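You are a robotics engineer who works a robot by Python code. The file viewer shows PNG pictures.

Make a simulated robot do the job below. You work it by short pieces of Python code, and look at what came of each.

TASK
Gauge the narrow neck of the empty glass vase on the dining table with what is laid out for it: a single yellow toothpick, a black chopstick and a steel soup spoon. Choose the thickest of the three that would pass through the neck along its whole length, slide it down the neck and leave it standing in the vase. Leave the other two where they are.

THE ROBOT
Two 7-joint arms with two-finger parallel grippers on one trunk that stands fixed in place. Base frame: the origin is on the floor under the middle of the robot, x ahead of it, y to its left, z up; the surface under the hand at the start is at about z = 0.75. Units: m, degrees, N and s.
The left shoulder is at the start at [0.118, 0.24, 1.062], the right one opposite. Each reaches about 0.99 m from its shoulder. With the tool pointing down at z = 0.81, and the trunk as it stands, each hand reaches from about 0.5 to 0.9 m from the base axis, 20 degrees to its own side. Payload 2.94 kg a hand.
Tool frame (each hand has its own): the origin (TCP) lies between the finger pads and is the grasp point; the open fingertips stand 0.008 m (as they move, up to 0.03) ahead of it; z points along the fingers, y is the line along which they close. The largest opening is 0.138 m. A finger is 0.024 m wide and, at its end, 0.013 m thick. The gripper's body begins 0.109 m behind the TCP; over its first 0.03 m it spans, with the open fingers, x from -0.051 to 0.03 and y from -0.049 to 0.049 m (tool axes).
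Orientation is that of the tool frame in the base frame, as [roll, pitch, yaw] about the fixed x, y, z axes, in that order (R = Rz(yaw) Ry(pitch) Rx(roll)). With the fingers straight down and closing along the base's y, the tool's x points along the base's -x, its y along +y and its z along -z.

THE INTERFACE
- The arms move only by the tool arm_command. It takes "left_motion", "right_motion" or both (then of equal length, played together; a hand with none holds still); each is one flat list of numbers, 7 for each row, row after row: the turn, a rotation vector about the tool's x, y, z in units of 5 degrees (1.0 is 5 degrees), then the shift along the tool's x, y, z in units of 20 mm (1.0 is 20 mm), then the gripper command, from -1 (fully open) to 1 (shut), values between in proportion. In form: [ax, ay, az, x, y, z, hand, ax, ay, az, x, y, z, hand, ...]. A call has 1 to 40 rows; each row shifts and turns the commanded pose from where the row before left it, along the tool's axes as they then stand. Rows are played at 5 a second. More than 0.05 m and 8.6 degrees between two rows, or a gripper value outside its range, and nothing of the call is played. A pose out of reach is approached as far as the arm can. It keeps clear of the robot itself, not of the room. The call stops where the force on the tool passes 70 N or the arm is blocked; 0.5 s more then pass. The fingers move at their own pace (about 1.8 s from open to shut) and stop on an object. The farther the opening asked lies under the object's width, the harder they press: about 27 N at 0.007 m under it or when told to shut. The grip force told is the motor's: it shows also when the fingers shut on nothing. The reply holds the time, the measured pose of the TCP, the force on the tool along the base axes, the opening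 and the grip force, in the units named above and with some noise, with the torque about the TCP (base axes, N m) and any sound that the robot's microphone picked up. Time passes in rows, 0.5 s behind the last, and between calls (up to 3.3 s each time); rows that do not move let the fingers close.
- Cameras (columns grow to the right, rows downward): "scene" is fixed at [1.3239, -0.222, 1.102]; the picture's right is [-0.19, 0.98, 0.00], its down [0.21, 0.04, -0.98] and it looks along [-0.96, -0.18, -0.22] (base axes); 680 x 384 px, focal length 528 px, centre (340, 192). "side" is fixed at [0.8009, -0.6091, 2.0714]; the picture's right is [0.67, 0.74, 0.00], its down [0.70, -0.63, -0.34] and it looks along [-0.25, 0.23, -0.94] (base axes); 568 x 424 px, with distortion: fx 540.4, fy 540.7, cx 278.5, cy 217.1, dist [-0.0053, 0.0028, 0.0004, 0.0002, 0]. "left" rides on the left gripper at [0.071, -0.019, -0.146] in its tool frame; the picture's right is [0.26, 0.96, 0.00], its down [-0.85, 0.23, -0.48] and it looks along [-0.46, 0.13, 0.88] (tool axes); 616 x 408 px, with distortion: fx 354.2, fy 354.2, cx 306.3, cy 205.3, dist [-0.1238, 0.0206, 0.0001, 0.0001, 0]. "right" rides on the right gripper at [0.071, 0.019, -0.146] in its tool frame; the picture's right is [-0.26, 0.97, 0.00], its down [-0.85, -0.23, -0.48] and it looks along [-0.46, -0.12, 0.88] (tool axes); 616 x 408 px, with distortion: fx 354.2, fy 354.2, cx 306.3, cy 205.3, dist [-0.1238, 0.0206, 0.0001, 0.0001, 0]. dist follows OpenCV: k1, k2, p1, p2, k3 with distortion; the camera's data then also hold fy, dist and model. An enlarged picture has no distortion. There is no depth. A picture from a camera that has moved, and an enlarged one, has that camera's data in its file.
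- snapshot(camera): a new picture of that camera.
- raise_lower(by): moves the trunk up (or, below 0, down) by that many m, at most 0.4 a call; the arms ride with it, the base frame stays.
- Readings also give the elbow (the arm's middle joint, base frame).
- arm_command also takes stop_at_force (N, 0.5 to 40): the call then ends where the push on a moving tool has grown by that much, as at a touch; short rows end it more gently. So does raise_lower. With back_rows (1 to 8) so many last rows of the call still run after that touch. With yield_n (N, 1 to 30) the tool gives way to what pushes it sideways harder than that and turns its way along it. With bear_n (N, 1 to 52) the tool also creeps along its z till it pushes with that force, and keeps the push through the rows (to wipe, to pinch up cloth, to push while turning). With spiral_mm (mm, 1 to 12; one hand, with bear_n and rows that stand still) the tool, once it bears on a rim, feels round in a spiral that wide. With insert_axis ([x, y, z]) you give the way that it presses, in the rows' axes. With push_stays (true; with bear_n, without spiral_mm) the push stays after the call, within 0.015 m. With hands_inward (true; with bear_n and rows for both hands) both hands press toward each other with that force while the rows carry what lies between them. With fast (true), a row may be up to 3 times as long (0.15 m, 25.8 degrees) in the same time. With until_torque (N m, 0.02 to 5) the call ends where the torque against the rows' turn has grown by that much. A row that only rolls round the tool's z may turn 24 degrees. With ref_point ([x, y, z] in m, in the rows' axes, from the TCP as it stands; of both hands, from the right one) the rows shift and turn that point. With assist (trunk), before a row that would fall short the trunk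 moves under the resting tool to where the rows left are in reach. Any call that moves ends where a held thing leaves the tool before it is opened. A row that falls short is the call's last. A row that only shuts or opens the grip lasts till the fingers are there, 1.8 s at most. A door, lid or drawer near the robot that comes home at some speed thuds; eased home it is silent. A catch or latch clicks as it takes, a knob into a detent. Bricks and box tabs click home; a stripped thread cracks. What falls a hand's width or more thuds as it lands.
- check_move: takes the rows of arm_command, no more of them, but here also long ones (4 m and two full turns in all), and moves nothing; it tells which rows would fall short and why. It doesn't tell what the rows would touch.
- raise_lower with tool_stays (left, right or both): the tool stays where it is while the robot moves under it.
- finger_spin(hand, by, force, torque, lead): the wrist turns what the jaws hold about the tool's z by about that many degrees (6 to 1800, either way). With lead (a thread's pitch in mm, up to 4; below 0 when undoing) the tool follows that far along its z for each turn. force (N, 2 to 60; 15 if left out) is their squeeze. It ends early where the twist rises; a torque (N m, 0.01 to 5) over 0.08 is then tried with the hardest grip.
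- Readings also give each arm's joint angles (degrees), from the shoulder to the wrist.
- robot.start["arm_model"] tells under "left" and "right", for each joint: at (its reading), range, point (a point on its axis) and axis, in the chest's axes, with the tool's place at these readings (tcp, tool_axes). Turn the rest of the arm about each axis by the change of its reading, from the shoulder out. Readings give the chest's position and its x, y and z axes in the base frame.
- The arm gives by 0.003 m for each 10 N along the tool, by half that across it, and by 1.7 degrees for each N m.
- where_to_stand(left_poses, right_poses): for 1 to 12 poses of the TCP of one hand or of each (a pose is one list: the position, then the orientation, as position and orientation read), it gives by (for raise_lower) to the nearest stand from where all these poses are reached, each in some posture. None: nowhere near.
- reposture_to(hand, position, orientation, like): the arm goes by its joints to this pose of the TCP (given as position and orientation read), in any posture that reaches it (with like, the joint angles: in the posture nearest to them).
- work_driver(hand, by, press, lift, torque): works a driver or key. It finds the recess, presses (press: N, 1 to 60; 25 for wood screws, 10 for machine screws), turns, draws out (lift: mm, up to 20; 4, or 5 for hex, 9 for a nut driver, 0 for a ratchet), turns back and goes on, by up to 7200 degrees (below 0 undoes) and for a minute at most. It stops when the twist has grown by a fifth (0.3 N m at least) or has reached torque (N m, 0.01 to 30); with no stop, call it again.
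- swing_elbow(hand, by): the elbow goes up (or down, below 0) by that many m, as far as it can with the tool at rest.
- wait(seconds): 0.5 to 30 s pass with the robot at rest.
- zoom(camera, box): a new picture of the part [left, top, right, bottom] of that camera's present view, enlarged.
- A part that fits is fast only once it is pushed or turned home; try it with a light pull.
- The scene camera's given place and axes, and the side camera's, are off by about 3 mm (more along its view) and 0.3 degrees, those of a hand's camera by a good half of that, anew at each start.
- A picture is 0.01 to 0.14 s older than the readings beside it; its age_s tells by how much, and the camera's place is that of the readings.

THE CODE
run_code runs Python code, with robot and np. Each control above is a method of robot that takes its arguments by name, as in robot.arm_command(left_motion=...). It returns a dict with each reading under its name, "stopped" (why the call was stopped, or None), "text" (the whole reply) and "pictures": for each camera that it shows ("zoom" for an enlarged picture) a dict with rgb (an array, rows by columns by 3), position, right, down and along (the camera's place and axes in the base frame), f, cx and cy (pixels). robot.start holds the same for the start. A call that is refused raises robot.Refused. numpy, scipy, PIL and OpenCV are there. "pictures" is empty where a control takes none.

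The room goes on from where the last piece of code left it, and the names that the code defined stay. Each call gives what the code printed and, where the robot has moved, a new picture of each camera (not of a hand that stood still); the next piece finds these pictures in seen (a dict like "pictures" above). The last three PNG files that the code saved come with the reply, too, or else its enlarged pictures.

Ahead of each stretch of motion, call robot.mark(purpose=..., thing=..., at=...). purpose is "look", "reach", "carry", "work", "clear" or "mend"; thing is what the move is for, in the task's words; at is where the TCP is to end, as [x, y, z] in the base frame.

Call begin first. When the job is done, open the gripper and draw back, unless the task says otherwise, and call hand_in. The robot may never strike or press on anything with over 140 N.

Request:
begin()

```text
The code runs in /workdir/runs/start0.
clock: 0.0
left_position: [0.429, -0.0496, 1.0024]
left_orientation: [179.9, 0.0, -180.0]
left_wrist_force: [0.5, 0.7, -0.3]
left_moment: [-0.02, 0.02, 0.02]
left_gripper_width: 0.1379
left_grip_force: 0.1
left_joint angles: [108.0, 32.1, -53.1, 98.8, -76.3, 109.7, -86.2]
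left_elbow: [0.4873, 0.27, 1.139]
right_position: [0.4286, -0.472, 1.0476]
right_orientation: [180.0, 0.0, -180.0]
right_wrist_force: [0.5, 0.5, 0.3]
right_moment: [0.01, 0.0, -0.01]
right_gripper_width: 0.1379
right_grip_force: 0.1
right_joint angles: [45.1, 129.0, -13.2, 118.0, 132.2, -93.0, 26.7]
right_elbow: [0.0822, -0.547, 1.2651]
trunk travel left (down, up): [-0.214, 0.52]
chest position: [0.0737, -0.0005, 1.0428]
chest axes: [[0.9794, 0.0001, -0.2017], [0.0, 1.0, 0.0003], [0.2017, -0.0003, 0.9794]]
at 0 s; pictures: scene, right, left, side
```

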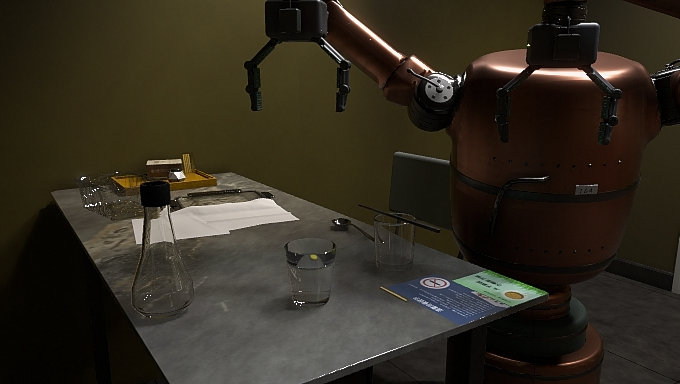

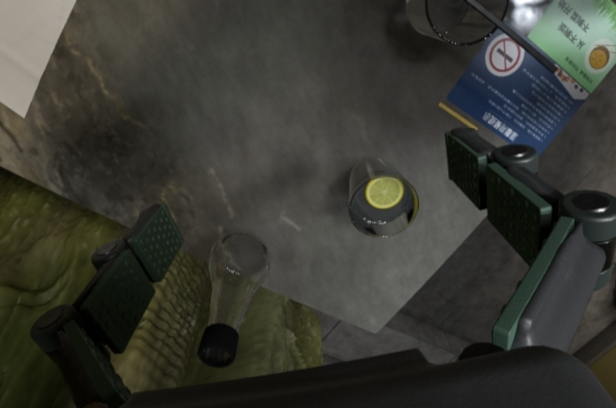

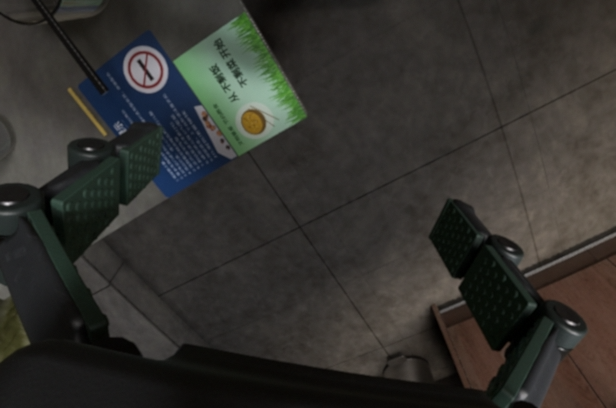

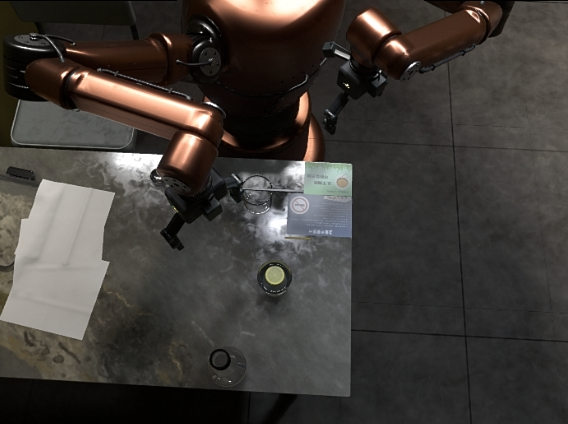

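```python
from PIL import Image
import cv2, json
print(robot.start.keys())
for k,v in robot.start['pictures'].items():
    print(k,{a:(b if a!='rgb' else b.shape) for a,b in v.items()})
print(robot.start['arm_model'])
Z={}
def zm(name,cam,box):
    r=robot.zoom(camera=cam,box=box); p=r['pictures']['zoom']; Z[name]=p
    Image.fromarray(p['rgb']).save(name+'.png'); print(name,p['rgb'].shape,{a:b for a,b in p.items() if a!='rgb'}); return p
zm('s_vase','scene',[90,170,240,330])
zm('s_tools','scene',[320,190,460,310])
zm('t_tools','side',[220,155,330,250])
```

```text
dict_keys(['stopped', 'text', 'clock', 'left_position', 'left_orientation', 'left_wrist_force', 'left_moment', 'left_gripper_width', 'left_grip_force', 'left_joint angles', 'left_elbow', 'right_position', 'right_orientation', 'right_wrist_force', 'right_moment', 'right_gripper_width', 'right_grip_force', 'right_joint angles', 'right_elbow', 'trunk travel left (down, up)', 'chest position', 'chest axes', 'pictures', 'arm_model'])
scene {'position': array([ 1.3239, -0.222 ,  1.102 ]), 'right': array([-0.1891,  0.982 ,  0.    ]), 'down': array([ 0.2132,  0.0411, -0.9762]), 'along': array([-0.9585, -0.1846, -0.2171]), 'f': 527.5, 'cx': 340.0, 'cy': 192.0, 'age_s': 0.045, 'rgb': (384, 680, 3)}
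right {'position': array([ 0.3577, -0.4533,  1.193 ]), 'right': array([ 0.2609,  0.9653, -0.    ]), 'down': array([ 0.849 , -0.2294,  0.4761]), 'along': array([ 0.4595, -0.1242, -0.8794]), 'f': 354.2, 'cx': 306.3, 'cy': 205.3, 'fy': 354.2, 'dist': array([-1.238e-01,  2.060e-02,  1.000e-04,  1.000e-04,  0.000e+00]), 'model': 'radial', 'age_s': 0.041, 'rgb': (408, 616, 3)}
left {'position': array([ 0.3578, -0.0685,  1.1493]), 'right': array([-0.2628,  0.9648,  0.0013]), 'down': array([0.8485, 0.2305, 0.4763]), 'along': array([ 0.4593,  0.1263, -0.8793]), 'f': 354.2, 'cx': 306.3, 'cy': 205.3, 'fy': 354.2, 'dist': array([-1.238e-01,  2.060e-02,  1.000e-04,  1.000e-04,  0.000e+00]), 'model': 'radial', 'age_s': 0.044, 'rgb': (408, 616, 3)}
side {'position': array([ 0.8009, -0.6091,  2.0714]), 'right': array([0.6697, 0.7426, 0.    ]), 'down': array([ 0.6977, -0.6292, -0.3424]), 'along': array([-0.2543,  0.2293, -0.9395]), 'f': 540.4, 'cx': 278.5, 'cy': 217.1, 'fy': 540.7, 'dist': array([-0.0053,  0.0028,  0.0004,  0.0002,  0.    ]), 'model': 'radial', 'age_s': 0.024, 'rgb': (424, 568, 3)}
{'left': {'at': [107.99, 32.12, -53.15, 98.78, -76.29, 109.72, -86.16], 'range': [[-66.0, 170.0], [-23.0, 147.0], [-147.0, 147.0], [2.0, 144.0], [-164.0, 164.0], [-115.0, 115.0], [-172.0, 172.0]], 'point': [[0.0196, 0.1753, 0.0], [0.0404, 0.2408, 0.0273], [0.1436, 0.2585, 0.0679], [0.3848, 0.2706, 0.1747], [0.3993, 0.1672, 0.223], [0.3048, -0.0491, 0.2846], [0.3159, -0.0491, 0.2307]], 'axis': [[0.0, -0.9554, -0.2952], [-0.3092, -0.2808, 0.9086], [-0.9189, -0.158, -0.3615], [0.3944, -0.3432, -0.8525], [0.1297, 0.9392, -0.3181], [0.9773, -0.0668, 0.2011], [-0.2015, 0.0003, 0.9795]], 'slides': [False, False, False, False, False, False, False], 'tcp': [0.3566, -0.0492, 0.0328], 'tool_axes': [[-0.9795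, -0.0002, -0.2015], [-0.0001, 1.0, -0.0003], [0.2015, -0.0003, -0.9795]]}, 'right': {'at': [45.07, 129.01, -13.19, 118.02, 132.16, -92.99, 26.72], 'range': [[-66.0, 170.0], [-23.0, 147.0], [-147.0, 147.0], [2.0, 144.0], [-164.0, 164.0], [-115.0, 115.0], [-172.0, 172.0]], 'point': [[0.0196, -0.1746, 0.0001], [0.0351, -0.2466, 0.0063], [0.0055, -0.3375, 0.0653], [-0.037, -0.5471, 0.2201], [0.0635, -0.5188, 0.2684], [0.2952, -0.4717, 0.3286], [0.3063, -0.4717, 0.2747]], 'axis': [[-0.0002, -0.9552, 0.2958], [-0.706, -0.2094, -0.6765], [-0.2634, -0.8091, 0.5253], [-0.479, 0.5824, 0.6568], [0.863, 0.4495, 0.2307], [0.4407, -0.893, 0.0913], [0.2017, -0.0006, -0.9794]], 'slides': [False, False, False, False, False, False, False], 'tcp': [0.347, -0.4718, 0.0769], 'tool_axes': [[-0.9794, -0.0006, -0.2017], [-0.0004, 1.0, -0.0007], [0.2017, -0.0006, -0.9794]]}}
s_vase (384, 680, 3) {'position': array([ 1.3239, -0.222 ,  1.102 ]), 'right': array([-0.1891,  0.982 ,  0.    ]), 'down': array([ 0.2132,  0.0411, -0.9762]), 'along': array([-0.9585, -0.1846, -0.2171]), 'f': 1266.0, 'cx': 760.0, 'cy': 52.8, 'age_s': 0.045}
s_tools (384, 680, 3) {'position': array([ 1.3239, -0.222 ,  1.102 ]), 'right': array([-0.1891,  0.982 ,  0.    ]), 'down': array([ 0.2132,  0.0411, -0.9762]), 'along': array([-0.9585, -0.1846, -0.2171]), 'f': 1688.1, 'cx': 180.0, 'cy': 6.4, 'age_s': 0.045}
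t_tools (421, 568, 3) {'position': array([ 0.8009, -0.6091,  2.0714]), 'right': array([0.6697, 0.7426, 0.    ]), 'down': array([ 0.6977, -0.6292, -0.3424]), 'along': array([-0.2543,  0.2293, -0.9395]), 'f': 2398.5, 'cx': 299.5, 'cy': 275.4, 'age_s': 0.024}
at 0 s; pictures: s_vase.png, s_tools.png, t_tools.png
```

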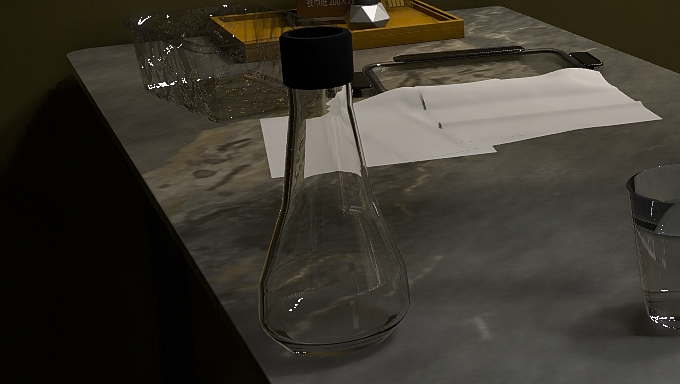

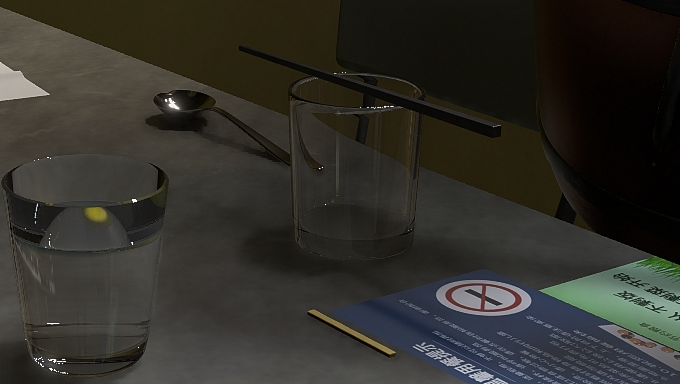

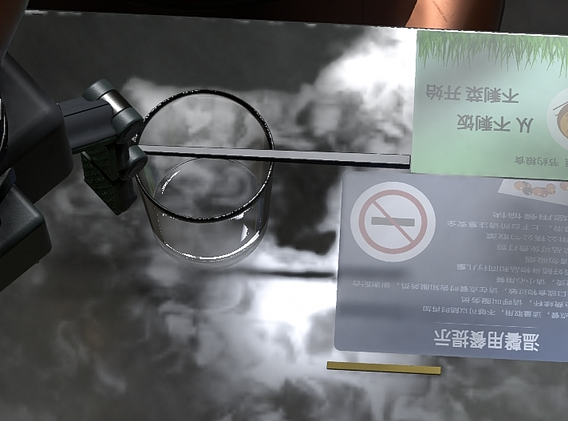

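```python
zm('t_vase','side',[195,335,265,395])
zm('s_neck','scene',[125,175,185,235])
zm('r_vase','right',[175,300,265,380])
```

```text
t_vase (421, 568, 3) {'position': array([ 0.8009, -0.6091,  2.0714]), 'right': array([0.6697, 0.7426, 0.    ]), 'down': array([ 0.6977, -0.6292, -0.3424]), 'along': array([-0.2543,  0.2293, -0.9395]), 'f': 3788.3, 'cx': 624.1, 'cy': -825.8, 'age_s': 0.024}
s_neck (384, 680, 3) {'position': array([ 1.3239, -0.222 ,  1.102 ]), 'right': array([-0.1891,  0.982 ,  0.    ]), 'down': array([ 0.2132,  0.0411, -0.9762]), 'along': array([-0.9585, -0.1846, -0.2171]), 'f': 3376.1, 'cx': 1524.0, 'cy': 108.8, 'age_s': 0.045}
r_vase (411, 616, 3) {'position': array([ 0.3577, -0.4533,  1.193 ]), 'right': array([ 0.2609,  0.9653, -0.    ]), 'down': array([ 0.849 , -0.2294,  0.4761]), 'along': array([ 0.4595, -0.1242, -0.8794]), 'f': 1655.2, 'cx': 727.8, 'cy': -447.3, 'age_s': 0.041}
at 0 s; pictures: t_vase.png, s_neck.png, r_vase.png
```

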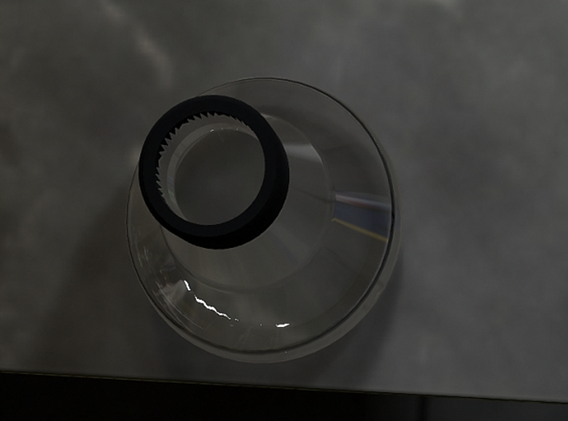

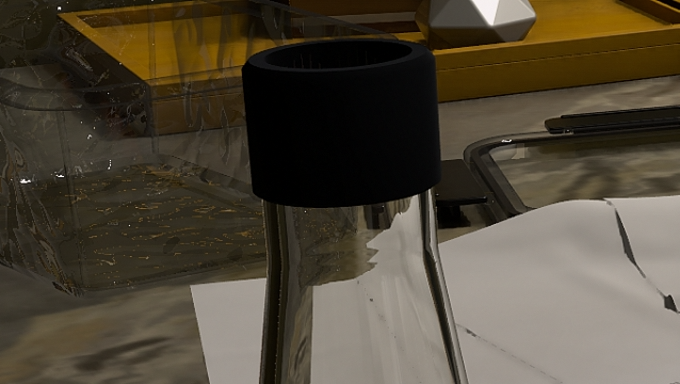

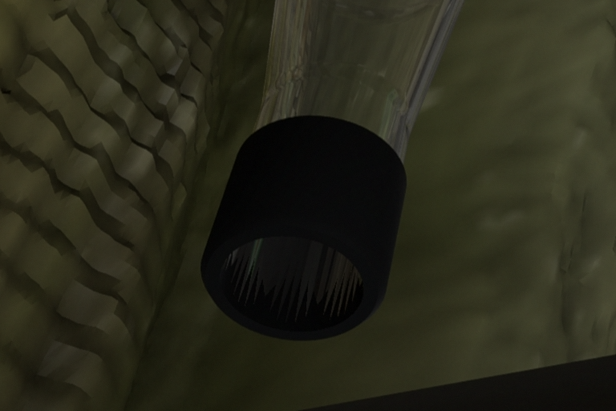

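```python
def ray(p,u,v):
    if 'dist' in p and p.get('dist') is not None:
        K=np.array([[p['f'],0,p['cx']],[0,p.get('fy',p['f']),p['cy']],[0,0,1]])
        x,y=cv2.undistortPoints(np.array([[[u,v]]],float),K,np.array(p['dist'],float))[0,0]
    else:
        x=(u-p['cx'])/p['f']; y=(v-p['cy'])/p['f']
    d=x*np.array(p['right'])+y*np.array(p['down'])+np.array(p['along'])
    return np.array(p['position'],float), d/np.linalg.norm(d)
def proj(p,X):
    X=np.atleast_2d(X)-p['position']
    c=np.stack([X@p['right'],X@p['down'],X@p['along']],1)
    if 'dist' in p and p.get('dist') is not None:
        K=np.array([[p['f'],0,p['cx']],[0,p.get('fy',p['f']),p['cy']],[0,0,1]])
        return cv2.projectPoints(c,np.zeros(3),np.zeros(3),K,np.array(p['dist'],float))[0][:,0]
    return np.stack([p['cx']+p['f']*c[:,0]/c[:,2],p['cy']+p['f']*c[:,1]/c[:,2]],1)
def tri(rs):
    A=np.zeros((3,3));b=np.zeros(3)
    for o,d in rs:
        M=np.eye(3)-np.outer(d,d);A+=M;b+=M@o
    X=np.linalg.solve(A,b)
    return X,[round(float(np.linalg.norm(np.cross(X-o,d))),4) for o,d in rs]
def atz(p,u,v,z):
    o,d=ray(p,u,v); return o+d*(z-o[2])/d[2]
np.set_printoptions(precision=4,suppress=True)
V,e=tri([ray(Z['t_vase'],210,167),ray(Z['s_neck'],338,57),ray(Z['r_vase'],292,281)])
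print('mouth',V,e)
for n,w in [('t_vase',110),('s_neck',148),('r_vase',143),('t_vase',140),('s_neck',194)]:
    p=Z[n]; print(n,w*((V-p['position'])@p['along'])/p['f'])
print('stick thick end',tri([ray(Z['s_tools'],497,131),ray(Z['t_tools'],411,161),ray(robot.start['pictures']['left'],103,90)]))
print('toothpick',tri([ray(Z['s_tools'],310,312),ray(Z['t_tools'],327,365)]),tri([ray(Z['s_tools'],394,353),ray(Z['t_tools'],441,370)]))
zm('s_spoon','scene',[322,200,392,250])
zm('r_stick','right',[400,0,616,140])
zm('l_stick','left',[0,0,200,140])
```

```text
mouth [ 0.6406 -0.6281  0.9468] [0.0023, 0.0015, 0.0023]
t_vase 0.03173657599425134
s_neck 0.03347536050797607
r_vase 0.031810946515318274
t_vase 0.04039200581086534
s_neck 0.0438798644496443
stick thick end (array([ 0.4564, -0.2211,  0.8459]), [0.0017, 0.0045, 0.0056])
toothpick (array([ 0.4955, -0.3122,  0.7528]), [0.0002, 0.0002]) (array([ 0.5419, -0.2654,  0.754 ]), [0.0004, 0.0004])
s_spoon (384, 680, 3) {'position': array([ 1.3239, -0.222 ,  1.102 ]), 'right': array([-0.1891,  0.982 ,  0.    ]), 'down': array([ 0.2132,  0.0411, -0.9762]), 'along': array([-0.9585, -0.1846, -0.2171]), 'f': 4051.3, 'cx': 209.4, 'cy': -61.4, 'age_s': 0.045}
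r_stick (411, 616, 3) {'position': array([ 0.3577, -0.4533,  1.193 ]), 'right': array([ 0.2609,  0.9653, -0.    ]), 'down': array([ 0.849 , -0.2294,  0.4761]), 'along': array([ 0.4595, -0.1242, -0.8794]), 'f': 825.5, 'cx': -221.4, 'cy': 559.9, 'age_s': 0.041}
l_stick (411, 616, 3) {'position': array([ 0.3578, -0.0685,  1.1493]), 'right': array([-0.2628,  0.9648,  0.0013]), 'down': array([0.8485, 0.2305, 0.4763]), 'along': array([ 0.4593,  0.1263, -0.8793]), 'f': 847.6, 'cx': 861.7, 'cy': 569.2, 'age_s': 0.044}
at 0 s; pictures: s_spoon.png, r_stick.png, l_stick.png
```

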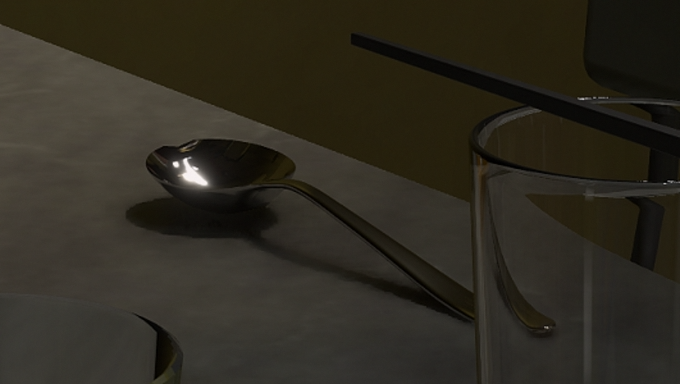

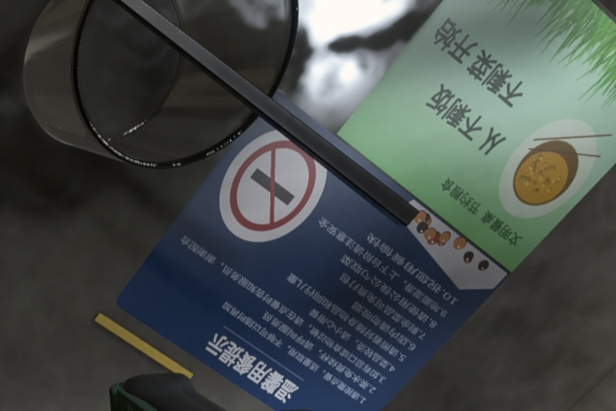

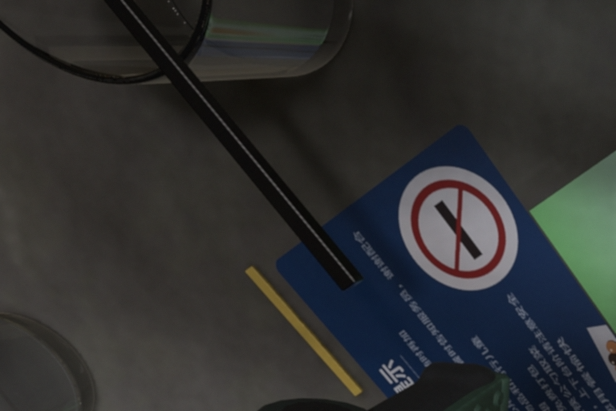

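```python
E1,e=tri([ray(Z['s_tools'],497,131),ray(Z['t_tools'],411,161),ray(Z['l_stick'],351,284),ray(Z['r_stick'],413,216)]);print(E1,e)
for z in [0.842,0.846,0.85]:
    print(z,'thin end',atz(Z['s_spoon'],352,38,z),'side',atz(Z['t_tools'],145,150,z),atz(Z['t_tools'],411,161,z),'r',atz(Z['r_stick'],132,0,z),atz(Z['r_stick'],413,216,z),'l',atz(Z['l_stick'],120,0,z),atz(Z['l_stick'],351,284,z))
for z in [0.765,0.775,0.785]:
    a=atz(Z['s_spoon'],146,163,z);b=atz(Z['s_spoon'],296,165,z);print(z,a,b,np.linalg.norm((a-b)@Z['s_spoon']['right']))
print(atz(Z['s_spoon'],555,330,0.752))
for n in ['s_spoon','t_vase','s_vase']:
    im=(255*(Z[n]['rgb']/255.)**0.5).astype(np.uint8); Image.fromarray(im).resize((im.shape[1]*2,im.shape[0]*2),Image.LANCZOS).save(n+'_g.png')
```

```text
[ 0.4572 -0.2212  0.8453] [0.0018, 0.0039, 0.0037, 0.0017]
0.842 thin end [ 0.2885 -0.3827  0.842 ] side [ 0.3555 -0.3231  0.842 ] [ 0.4594 -0.2178  0.842 ] r [ 0.3563 -0.3235  0.842 ] [ 0.4575 -0.221   0.842 ] l [ 0.3884 -0.2919  0.842 ] [ 0.4559 -0.2258  0.842 ]
0.846 thin end [ 0.3044 -0.3803  0.846 ] side [ 0.3569 -0.3241  0.846 ] [ 0.4605 -0.2191  0.846 ] r [ 0.3564 -0.325   0.846 ] [ 0.4563 -0.2237  0.846 ] l [ 0.388 -0.289  0.846] [ 0.4546 -0.2238  0.846 ]
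0.85 thin end [ 0.3204 -0.3778  0.85  ] side [ 0.3584 -0.325   0.85  ] [ 0.4616 -0.2203  0.85  ] r [ 0.3564 -0.3265  0.85  ] [ 0.4552 -0.2263  0.85  ] l [ 0.3876 -0.2861  0.85  ] [ 0.4534 -0.2217  0.85  ]
0.765 [ 0.1511 -0.4677  0.765 ] [ 0.1446 -0.4221  0.765 ] 0.045970009702015445
0.775 [ 0.1859 -0.4604  0.775 ] [ 0.1796 -0.4162  0.775 ] 0.044605914458632163
0.785 [ 0.2207 -0.4531  0.785 ] [ 0.2146 -0.4102  0.785 ] 0.04324181921524899
[ 0.2516 -0.3309  0.752 ]
at 0 s; pictures: s_spoon_g.png, t_vase_g.png, s_vase_g.png
```

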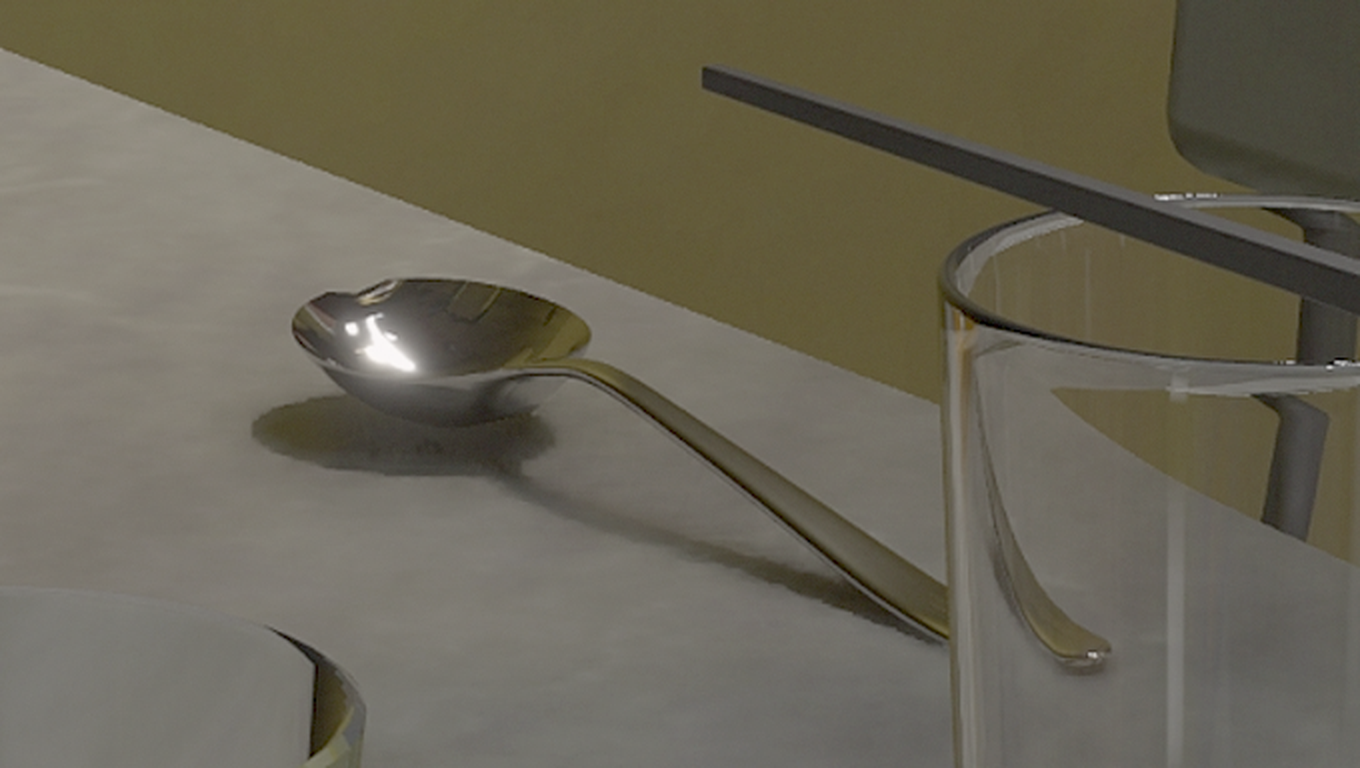

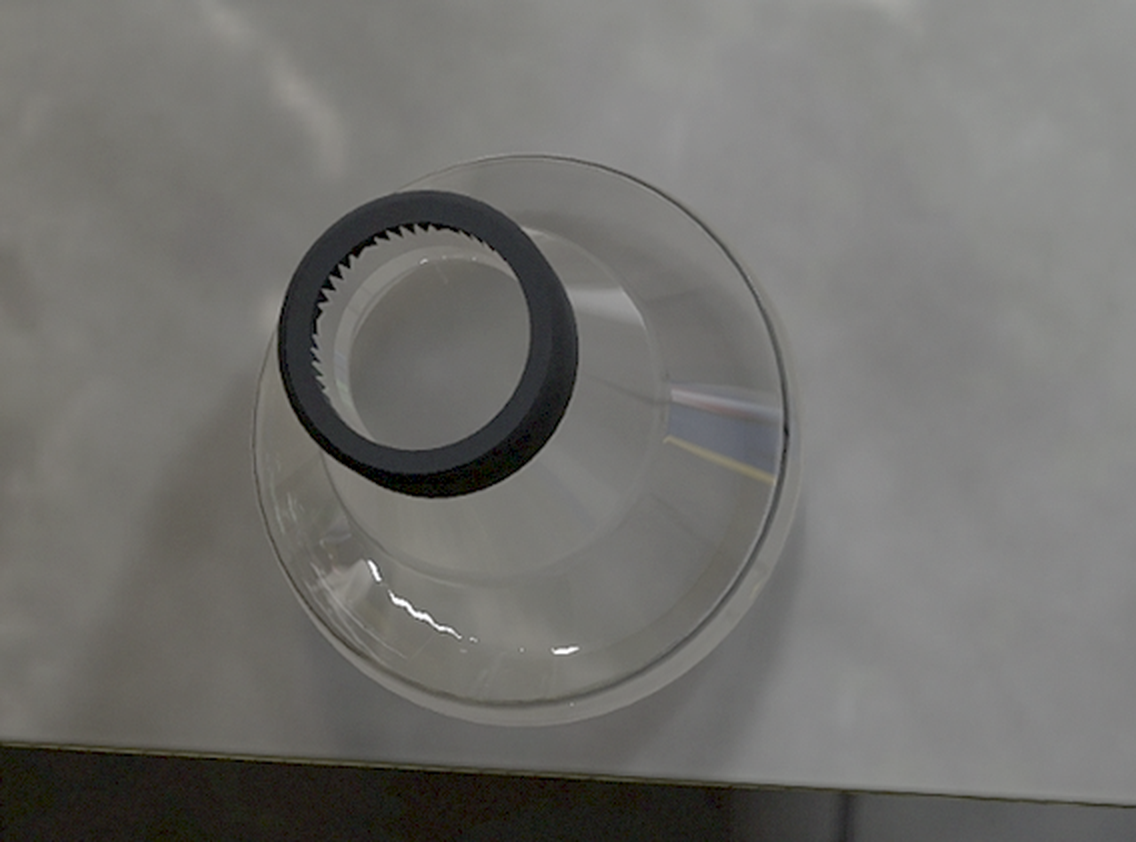

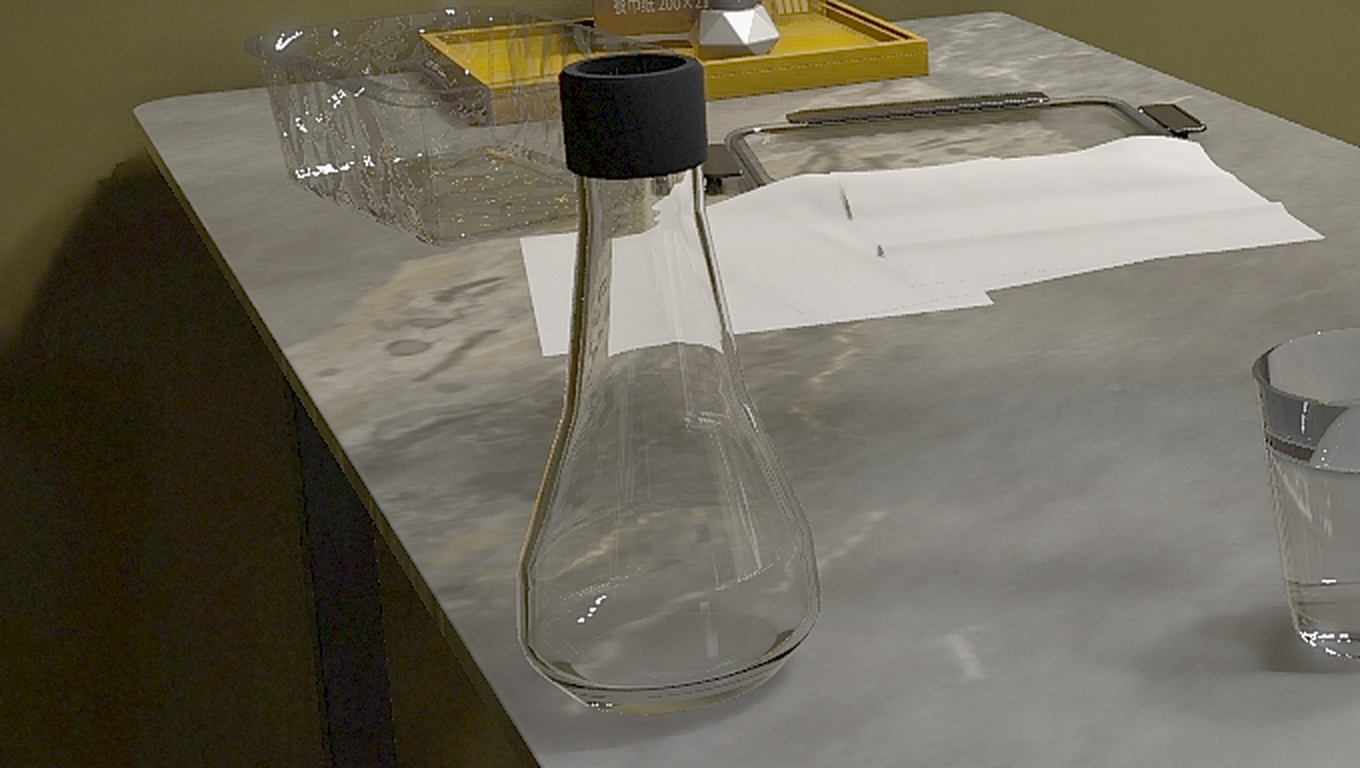

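```python
from scipy.spatial.transform import Rotation as Ro, Slerp
def pose(r,h='right'):
    return np.array(r[h+'_position'],float), Ro.from_euler('xyz',r[h+'_orientation'],degrees=True)
def gcmd(w): return float(np.clip(1-2*w/0.138,-1,1))
def rows(p0,R0,traj):
    out=[];p,R=p0,R0
    for q,Q,g in traj:
        out+=list((R.inv()*Q).as_rotvec(degrees=True)/5)+list(R.inv().apply(q-p)/0.02)+[g]
        p,R=q,Q
    return [float(x) for x in out]
def lim(m):
    a=np.array(m).reshape(-1,7);return len(a),np.linalg.norm(a[:,:3],axis=1).max()*5,np.linalg.norm(a[:,3:6],axis=1).max()*.02
def ss(t): t=np.clip(t,0,1); return t*t*(3-2*t)
def bez(P,t):
    P=[np.array(p,float) for p in P]
    while len(P)>1: P=[a*(1-t)+b*t for a,b in zip(P[:-1],P[1:])]
    return P[0]
def frame(x,z):
    x=np.array(x,float);z=np.array(z,float);x/=np.linalg.norm(x);z/=np.linalg.norm(z)
    return Ro.from_matrix(np.stack([x,np.cross(z,x),z],1))
E1=np.array([0.457,-0.222,0.8455]);E0=np.array([0.302,-0.3807,0.8455])
u=(E1-E0)/np.linalg.norm(E1-E0);print(u,np.linalg.norm(E1-E0))
G=E1-0.012*u; Rg=frame(-u,[0,0,-1])
p0,R0=pose(robot.start)
for hd in [46,20,0,-20]:
    h=np.array([np.cos(np.radians(hd)),np.sin(np.radians(hd)),0]);Ri=frame([0,0,-1],h)
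    tr=[(G+[0,0,0.08],Rg,.42),(G,Rg,.42),(G,Rg,1),(G+[0,0,0.07],Rg,1),(V+[0,0,0.24],Ri,1),(V+[0,0,0.018],Ri,1),(V+[0,0,0.03]-0.1*h,Ri,0.3)]
    r=robot.check_move(right_motion=rows(p0,R0,tr));print(hd,r['text'])
print(r.keys())
```

```text
[0.6987 0.7154 0.    ] 0.22183482594038295
46 every row is in reach
20 every row is in reach
0 every row is in reach
-20 every row is in reach
dict_keys(['stopped', 'text', 'every row is in reach', 'pictures'])
at 0 s; pictures: scene, side
```

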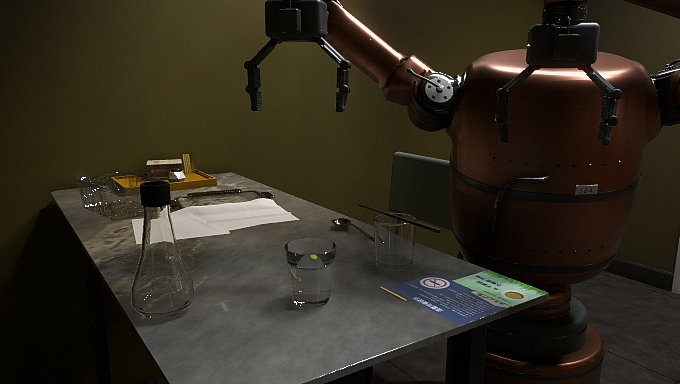

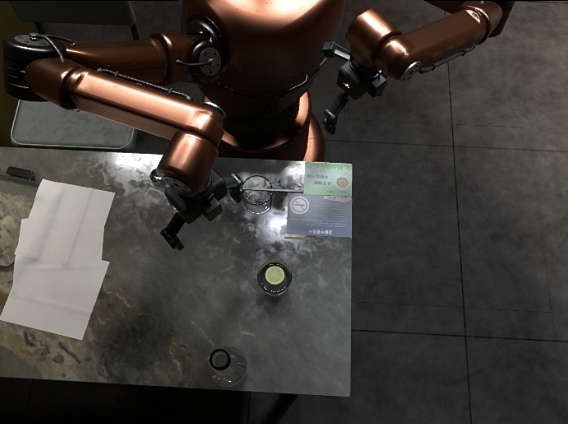

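```python
P1=G+[0,0,0.065]
N=12;sl=Slerp([0,1],Ro.concatenate([R0,Rg]))
tr=[(bez([p0,p0+[0.005,0.10,-0.03],P1+[0,-0.01,0.06],P1],ss(k/N)),sl(ss(k/(N-1))),gcmd(0.04)) for k in range(1,N+1)]
m=rows(p0,R0,tr);print(lim(m),robot.check_move(right_motion=m)['text'])
robot.mark(purpose='reach',thing='black chopstick',at=[float(x) for x in G])
r=robot.arm_command(right_motion=m);print(r['text'])
```

```text
(12, np.float64(6.21135370152495), np.float64(0.04007478671213487)) every row is in reach
clock: 2.8
left_position: [0.4293, -0.0498, 1.0022]
left_orientation: [179.9, 0.0, -180.0]
left_wrist_force: [0.1, 0.7, -0.5]
left_moment: [0.02, -0.01, 0.01]
left_gripper_width: 0.1379
left_grip_force: 0.0
left_joint angles: [108.0, 32.1, -53.2, 98.7, -76.3, 109.7, -86.2]
left_elbow: [0.4829, 0.2698, 1.1366]
right_position: [0.4477, -0.2302, 0.9122]
right_orientation: [-179.9, -0.3, -134.1]
right_wrist_force: [0.6, 0.7, -0.2]
right_moment: [0.02, -0.02, 0.02]
right_gripper_width: 0.0394
right_grip_force: 0.2
right_joint angles: [-19.1, 138.6, 49.4, 135.5, 126.3, -65.7, 19.3]
right_elbow: [0.2336, -0.4849, 1.298]
right joints allow a turn about the tool's z of: [160.0, -200.0]
trunk travel left (down, up): [-0.214, 0.52]
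chest position: [0.0738, -0.0005, 1.0425]
chest axes: [[0.9794, 0.0001, -0.202], [0.0, 1.0, 0.0003], [0.202, -0.0003, 0.9794]]
at 3 s; pictures: scene, right, side
```

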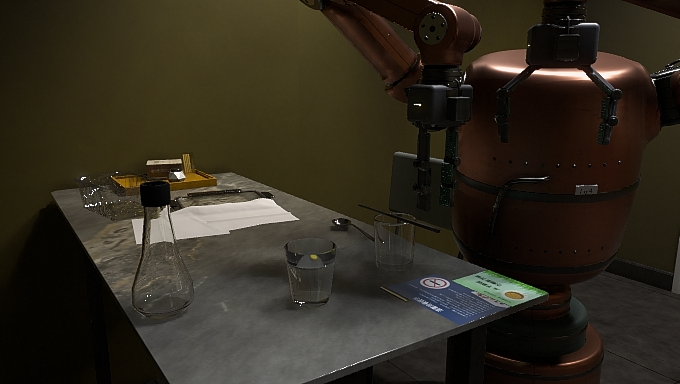

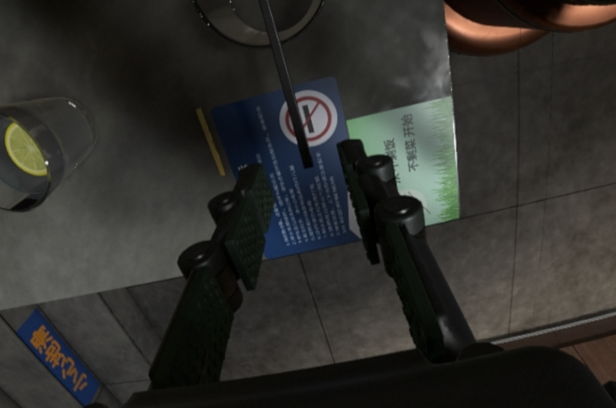

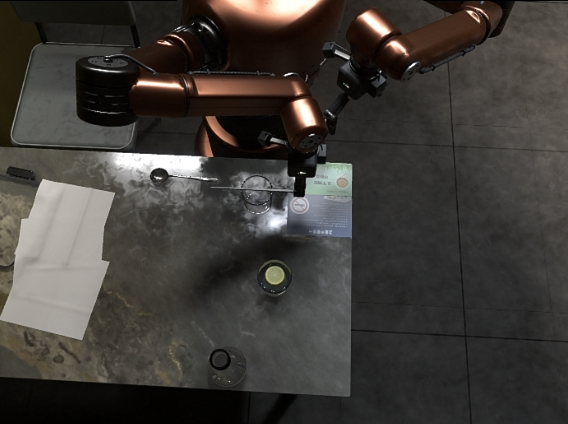

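```python
r1=r
zm('t_spoon','side',[140,150,235,205])
zm('r_end','right',[230,60,400,200])
zm('s_end','scene',[390,170,480,250])
```

```text
t_spoon (421, 568, 3) {'position': array([ 0.8009, -0.6091,  2.0714]), 'right': array([0.6697, 0.7426, 0.    ]), 'down': array([ 0.6977, -0.6292, -0.3424]), 'along': array([-0.2543,  0.2293, -0.9395]), 'f': 3228.7, 'cx': 828.0, 'cy': 447.0, 'age_s': 0.031}
r_end (411, 616, 3) {'position': array([ 0.3856, -0.2665,  1.0572]), 'right': array([-0.5097,  0.8604, -0.0015]), 'down': array([0.7577, 0.4497, 0.473 ]), 'along': array([ 0.4076,  0.24  , -0.8811]), 'f': 1006.7, 'cx': 282.2, 'cy': 425.6, 'age_s': 0.015}
s_end (384, 680, 3) {'position': array([ 1.3239, -0.222 ,  1.102 ]), 'right': array([-0.1891,  0.982 ,  0.    ]), 'down': array([ 0.2132,  0.0411, -0.9762]), 'along': array([-0.9585, -0.1846, -0.2171]), 'f': 2532.1, 'cx': -116.0, 'cy': 105.6, 'age_s': 0.019}
at 3 s; pictures: t_spoon.png, r_end.png, s_end.png
```

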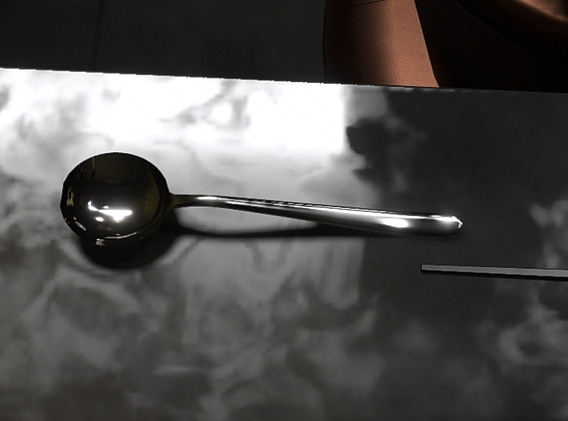

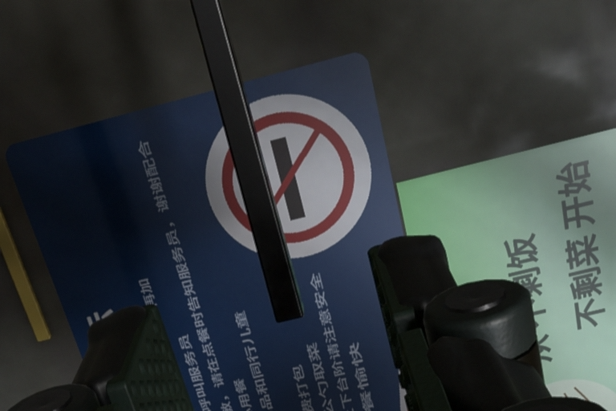

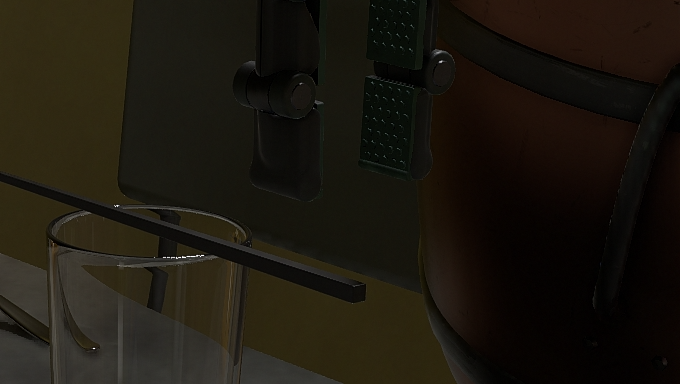

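```python
a=atz(Z['t_spoon'],116,152,0.765);b=atz(Z['t_spoon'],112,245,0.765);print('bowl width',np.linalg.norm(a-b))
T0,e=tri([ray(Z['t_spoon'],421,269),ray(Z['s_spoon'],353,38)]);print('thin end',T0,e)
T1,e=tri([ray(Z['r_end'],289,319),ray(Z['s_end'],359,285)]);print('thick end top',T1,e)
print(tri([ray(Z['r_end'],289,319),ray(Z['s_end'],359,285),ray(Z['l_stick'],349,286),ray(Z['r_stick'],416,211),ray(Z['t_tools'],411,158)]))
for z in [.846,.849]:
    a=atz(Z['r_end'],289,319,z);b=atz(Z['r_end'],204,0,z);print(a,b,(a-b)/np.linalg.norm(a-b),'w',np.linalg.norm(atz(Z['r_end'],275,321,z)-atz(Z['r_end'],303,317,z)))
p,R=pose(r1)
print(p,R.as_matrix())
for d in [0.008,0.02,0.03]:
    pts=[p+R.apply([sx*0.012,sy*0.0197,d]) for sy in (1,-1) for sx in (1,-1)]
    print(d,proj(Z['s_end'],pts).round(0).tolist(),proj(Z['r_end'],pts).round(0).tolist())
```

```text
bowl width 0.04515572939632215
thin end [ 0.298  -0.3815  0.8442] [0.0005, 0.0005]
thick end top [ 0.4582 -0.2209  0.8486] [0.0012, 0.0012]
(array([ 0.4568, -0.2213,  0.8477]), [0.0017, 0.0017, 0.0029, 0.0031, 0.004])
[ 0.4591 -0.2215  0.846 ] [ 0.4104 -0.2698  0.846 ] [0.7101 0.7041 0.    ] w 0.006379788006456889
[ 0.458  -0.2222  0.849 ] [ 0.41   -0.2698  0.849 ] [0.7101 0.7041 0.    ] w 0.006289166017728795
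[ 0.4477 -0.2302  0.9122] [[-0.6959 -0.7181 -0.0024]
 [-0.7181  0.6959 -0.005 ]
 [ 0.0052 -0.0017 -1.    ]]
0.008 [[351.0, 109.0], [400.0, 122.0], [270.0, 123.0], [319.0, 137.0]] [[380.0, 277.0], [411.0, 406.0], [146.0, 337.0], [191.0, 458.0]]
0.02 [[349.0, 142.0], [399.0, 155.0], [269.0, 157.0], [317.0, 171.0]] [[374.0, 252.0], [403.0, 375.0], [154.0, 309.0], [196.0, 426.0]]
0.03 [[348.0, 169.0], [397.0, 183.0], [268.0, 184.0], [316.0, 199.0]] [[369.0, 234.0], [398.0, 352.0], [160.0, 289.0], [200.0, 401.0]]
at 3 s; pictures: none, as the robot has not moved
```

```python
E1=np.array([0.458,-0.2218,0.8453]);E0=np.array([0.298,-0.3815,0.8442]);u=E1-E0;L=np.linalg.norm(u);u[2]=0;u/=np.linalg.norm(u)
G=E1-0.012*u+[0,0,0.015];Rg=frame(-u,[0,0,-1]);print(G,L,u)
p,R=pose(r1);N=5;sl=Slerp([0,1],Ro.concatenate([R,Rg]))
tr=[(p+(G-p)*ss(k/N),sl(ss(k/N)),gcmd(0.04)) for k in range(1,N+1)]
tr+=[(G,Rg,gcmd(w)) for w in (0.026,0.014,0,0)]
robot.mark(purpose='reach',thing='black chopstick',at=[float(x) for x in G])
r2=robot.arm_command(right_motion=rows(p,R,tr));print(r2['text'])
zm('s_grip','scene',[350,180,480,280]);zm('r_grip','right',[230,100,400,260]);
```

```text
[ 0.4495 -0.2303  0.8603] 0.22606481371500523 [0.7078 0.7064 0.    ]
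clock: 5.9
left_position: [0.4293, -0.0498, 1.0021]
left_orientation: [179.9, -0.1, -180.0]
left_wrist_force: [0.0, 0.1, -0.3]
left_mean force: [-0.03, -0.05, 0.28]
left_moment: [0.0, 0.02, 0.03]
left_gripper_width: 0.1379
left_grip_force: 0.1
left_joint angles: [108.0, 32.1, -53.2, 98.7, -76.3, 109.7, -86.2]
left_elbow: [0.4851, 0.2682, 1.1388]
right_position: [0.4494, -0.2287, 0.8603]
right_orientation: [179.7, 0.2, -135.2]
right_wrist_force: [-0.7, 0.7, 0.3]
right_mean force: [0.06, 0.23, 0.31]
right_moment: [-0.04, 0.0, -0.03]
right_gripper_width: 0.0062
right_grip_force: 26.3
right_joint angles: [-31.0, 138.0, 52.6, 138.4, 115.4, -61.1, 25.7]
right_elbow: [0.26, -0.492, 1.2669]
right joints allow a turn about the tool's z of: [150.0, -200.0]
trunk travel left (down, up): [-0.214, 0.52]
chest position: [0.0736, -0.0004, 1.043]
chest axes: [[0.9795, 0.0, -0.2016], [0.0, 1.0, 0.0002], [0.2016, -0.0002, 0.9795]]
s_grip (384, 680, 3) {'position': array([ 1.3239, -0.222 ,  1.102 ]), 'right': array([-0.1891,  0.982 ,  0.    ]), 'down': array([ 0.2132,  0.0411, -0.9762]), 'along': array([-0.9585, -0.1846, -0.2171]), 'f': 2025.7, 'cx': 52.0, 'cy': 46.1, 'age_s': 0.037}
r_grip (411, 616, 3) {'position': array([ 0.3862, -0.2661,  1.0047]), 'right': array([-0.4923,  0.8704,  0.0056]), 'down': array([0.7661, 0.4302, 0.4775]), 'along': array([ 0.4133,  0.2393, -0.8787]), 'f': 893.7, 'cx': 285.2, 'cy': 271.1, 'age_s': 0.033}
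at 6 s; pictures: scene, right, side, s_grip.png, r_grip.png
```

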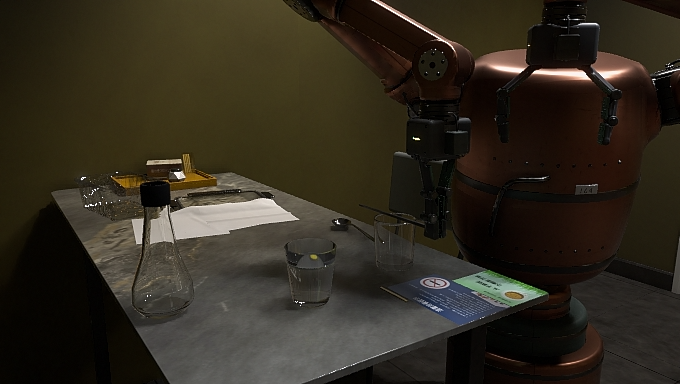

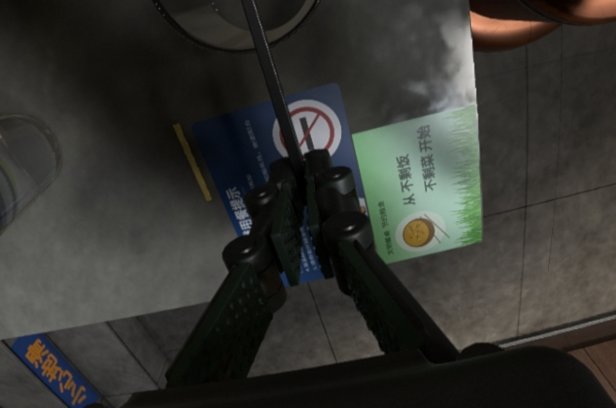

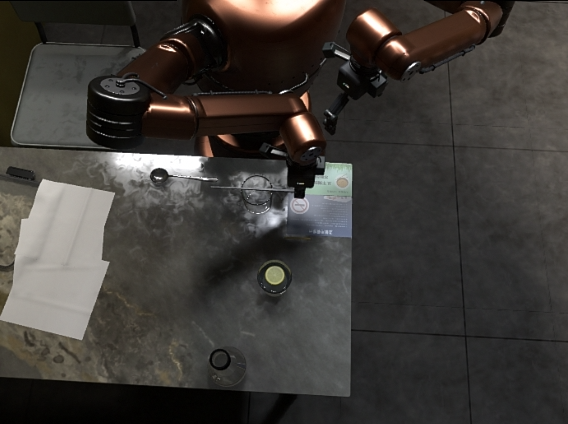

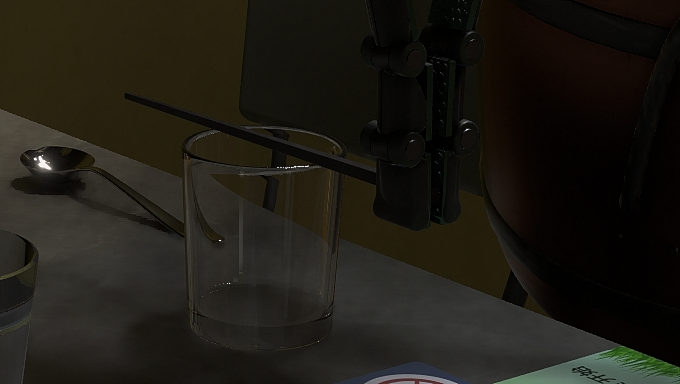

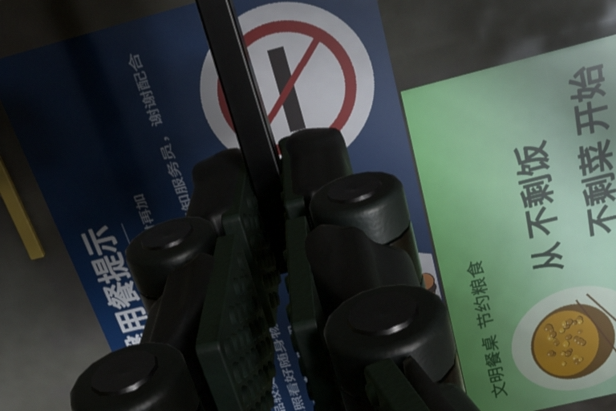

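```python
p,R=pose(r2)
zm('t_grip','side',[195,160,315,220])
tipT=np.array([0.214,0,0.015])
hd=10;h=np.array([np.cos(np.radians(hd)),np.sin(np.radians(hd)),0]);Ri=frame([0,0,-1],h)
P2=V+[0,0,0.035]-Ri.apply(tipT)
N=24;sl=Slerp([0,1],Ro.concatenate([R,Ri]))
tr=[(bez([p,p+[0,0,0.2],P2+[-0.07,0.17,0.02],P2],ss(k/N)),sl(ss((k-4)/(N-4))),1.0) for k in range(1,N+1)]
m=rows(p,R,tr);print(lim(m),robot.check_move(right_motion=m)['text'])
for q,Q,g in tr: print(q,'tip',q+Q.apply(tipT),'wrist',q+Q.apply([0,0,-0.257]))
print(robot.check_move(right_motion=rows(p,R,tr+[(P2-[0,0,0.02*k],Ri,1) for k in range(1,12)]))['text'])
```

```text
t_grip (421, 568, 3) {'position': array([ 0.8009, -0.6091,  2.0714]), 'right': array([0.6697, 0.7426, 0.    ]), 'down': array([ 0.6977, -0.6292, -0.3424]), 'along': array([-0.2543,  0.2293, -0.9395]), 'f': 2557.8, 'cx': 395.3, 'cy': 338.9, 'age_s': 0.016}
(24, np.float64(7.10381298279138), np.float64(0.039851140719428274)) every row is in reach
[ 0.4494 -0.2287  0.8633] tip [ 0.2975 -0.3794  0.8476] wrist [ 0.4497 -0.2303  1.1203]
[ 0.4495 -0.229   0.8721] tip [ 0.2977 -0.3797  0.8563] wrist [ 0.4498 -0.2306  1.129 ]
[ 0.45   -0.23    0.8858] tip [ 0.2981 -0.3807  0.8701] wrist [ 0.4503 -0.2315  1.1428]
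[ 0.4511 -0.2324  0.904 ] tip [ 0.2992 -0.3831  0.8882] wrist [ 0.4514 -0.234   1.161 ]
[ 0.4532 -0.237   0.9257] tip [ 0.301  -0.3871  0.9076] wrist [ 0.4509 -0.24    1.1827]
[ 0.4566 -0.2446  0.9503] tip [ 0.3036 -0.3928  0.9255] wrist [ 0.4468 -0.2513  1.207 ]
[ 0.4617 -0.2556  0.9769] tip [ 0.3077 -0.4007  0.9415] wrist [ 0.4398 -0.2682  1.2326]
[ 0.4684 -0.2704  1.0046] tip [ 0.314  -0.4109  0.9553] wrist [ 0.4306 -0.2903  1.258 ]
[ 0.4768 -0.2891  1.0326] tip [ 0.3233 -0.4236  0.9667] wrist [ 0.4199 -0.3174  1.2816]
[ 0.487  -0.3115  1.0601] tip [ 0.336  -0.4384  0.9757] wrist [ 0.4084 -0.3486  1.302 ]
[ 0.4986 -0.3374  1.0863] tip [ 0.3525 -0.455   0.9823] wrist [ 0.3967 -0.3829  1.3178]
[ 0.5114 -0.366   1.1105] tip [ 0.3728 -0.473   0.9866] wrist [ 0.3855 -0.4191  1.3282]
[ 0.525  -0.3965  1.1322] tip [ 0.3966 -0.4917  0.989 ] wrist [ 0.3755 -0.456   1.3326]
[ 0.539  -0.4282  1.1508] tip [ 0.4235 -0.5107  0.99  ] wrist [ 0.3672 -0.4922  1.3309]
[ 0.553  -0.46    1.1662] tip [ 0.4526 -0.5295  0.9898] wrist [ 0.361  -0.5267  1.3236]
[ 0.5665 -0.4911  1.1782] tip [ 0.4829 -0.5476  0.989 ] wrist [ 0.3572 -0.5585  1.3112]
[ 0.5793 -0.5205  1.187 ] tip [ 0.5132 -0.5646  0.9877] wrist [ 0.3557 -0.5868  1.2951]
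[ 0.5909 -0.5476  1.1928] tip [ 0.5424 -0.5801  0.9864] wrist [ 0.3564 -0.6112  1.2765]
[ 0.6011 -0.5716  1.1961] tip [ 0.5695 -0.5939  0.9851] wrist [ 0.3587 -0.6314  1.257 ]
[ 0.6097 -0.592   1.1974] tip [ 0.5933 -0.6057  0.9839] wrist [ 0.3621 -0.6477  1.238 ]
[ 0.6166 -0.6085  1.1974] tip [ 0.613  -0.6152  0.983 ] wrist [ 0.3659 -0.6599  1.2212]
[ 0.6216 -0.6206  1.1968] tip [ 0.6279 -0.6222  0.9823] wrist [ 0.3694 -0.6685  1.2077]
[ 0.6247 -0.6281  1.1961] tip [ 0.6373 -0.6266  0.9819] wrist [ 0.3718 -0.6736  1.1989]
[ 0.6258 -0.6307  1.1958] tip [ 0.6406 -0.6281  0.9818] wrist [ 0.3727 -0.6753  1.1958]
every row is in reach
at 6 s; pictures: scene, side, t_grip.png
```

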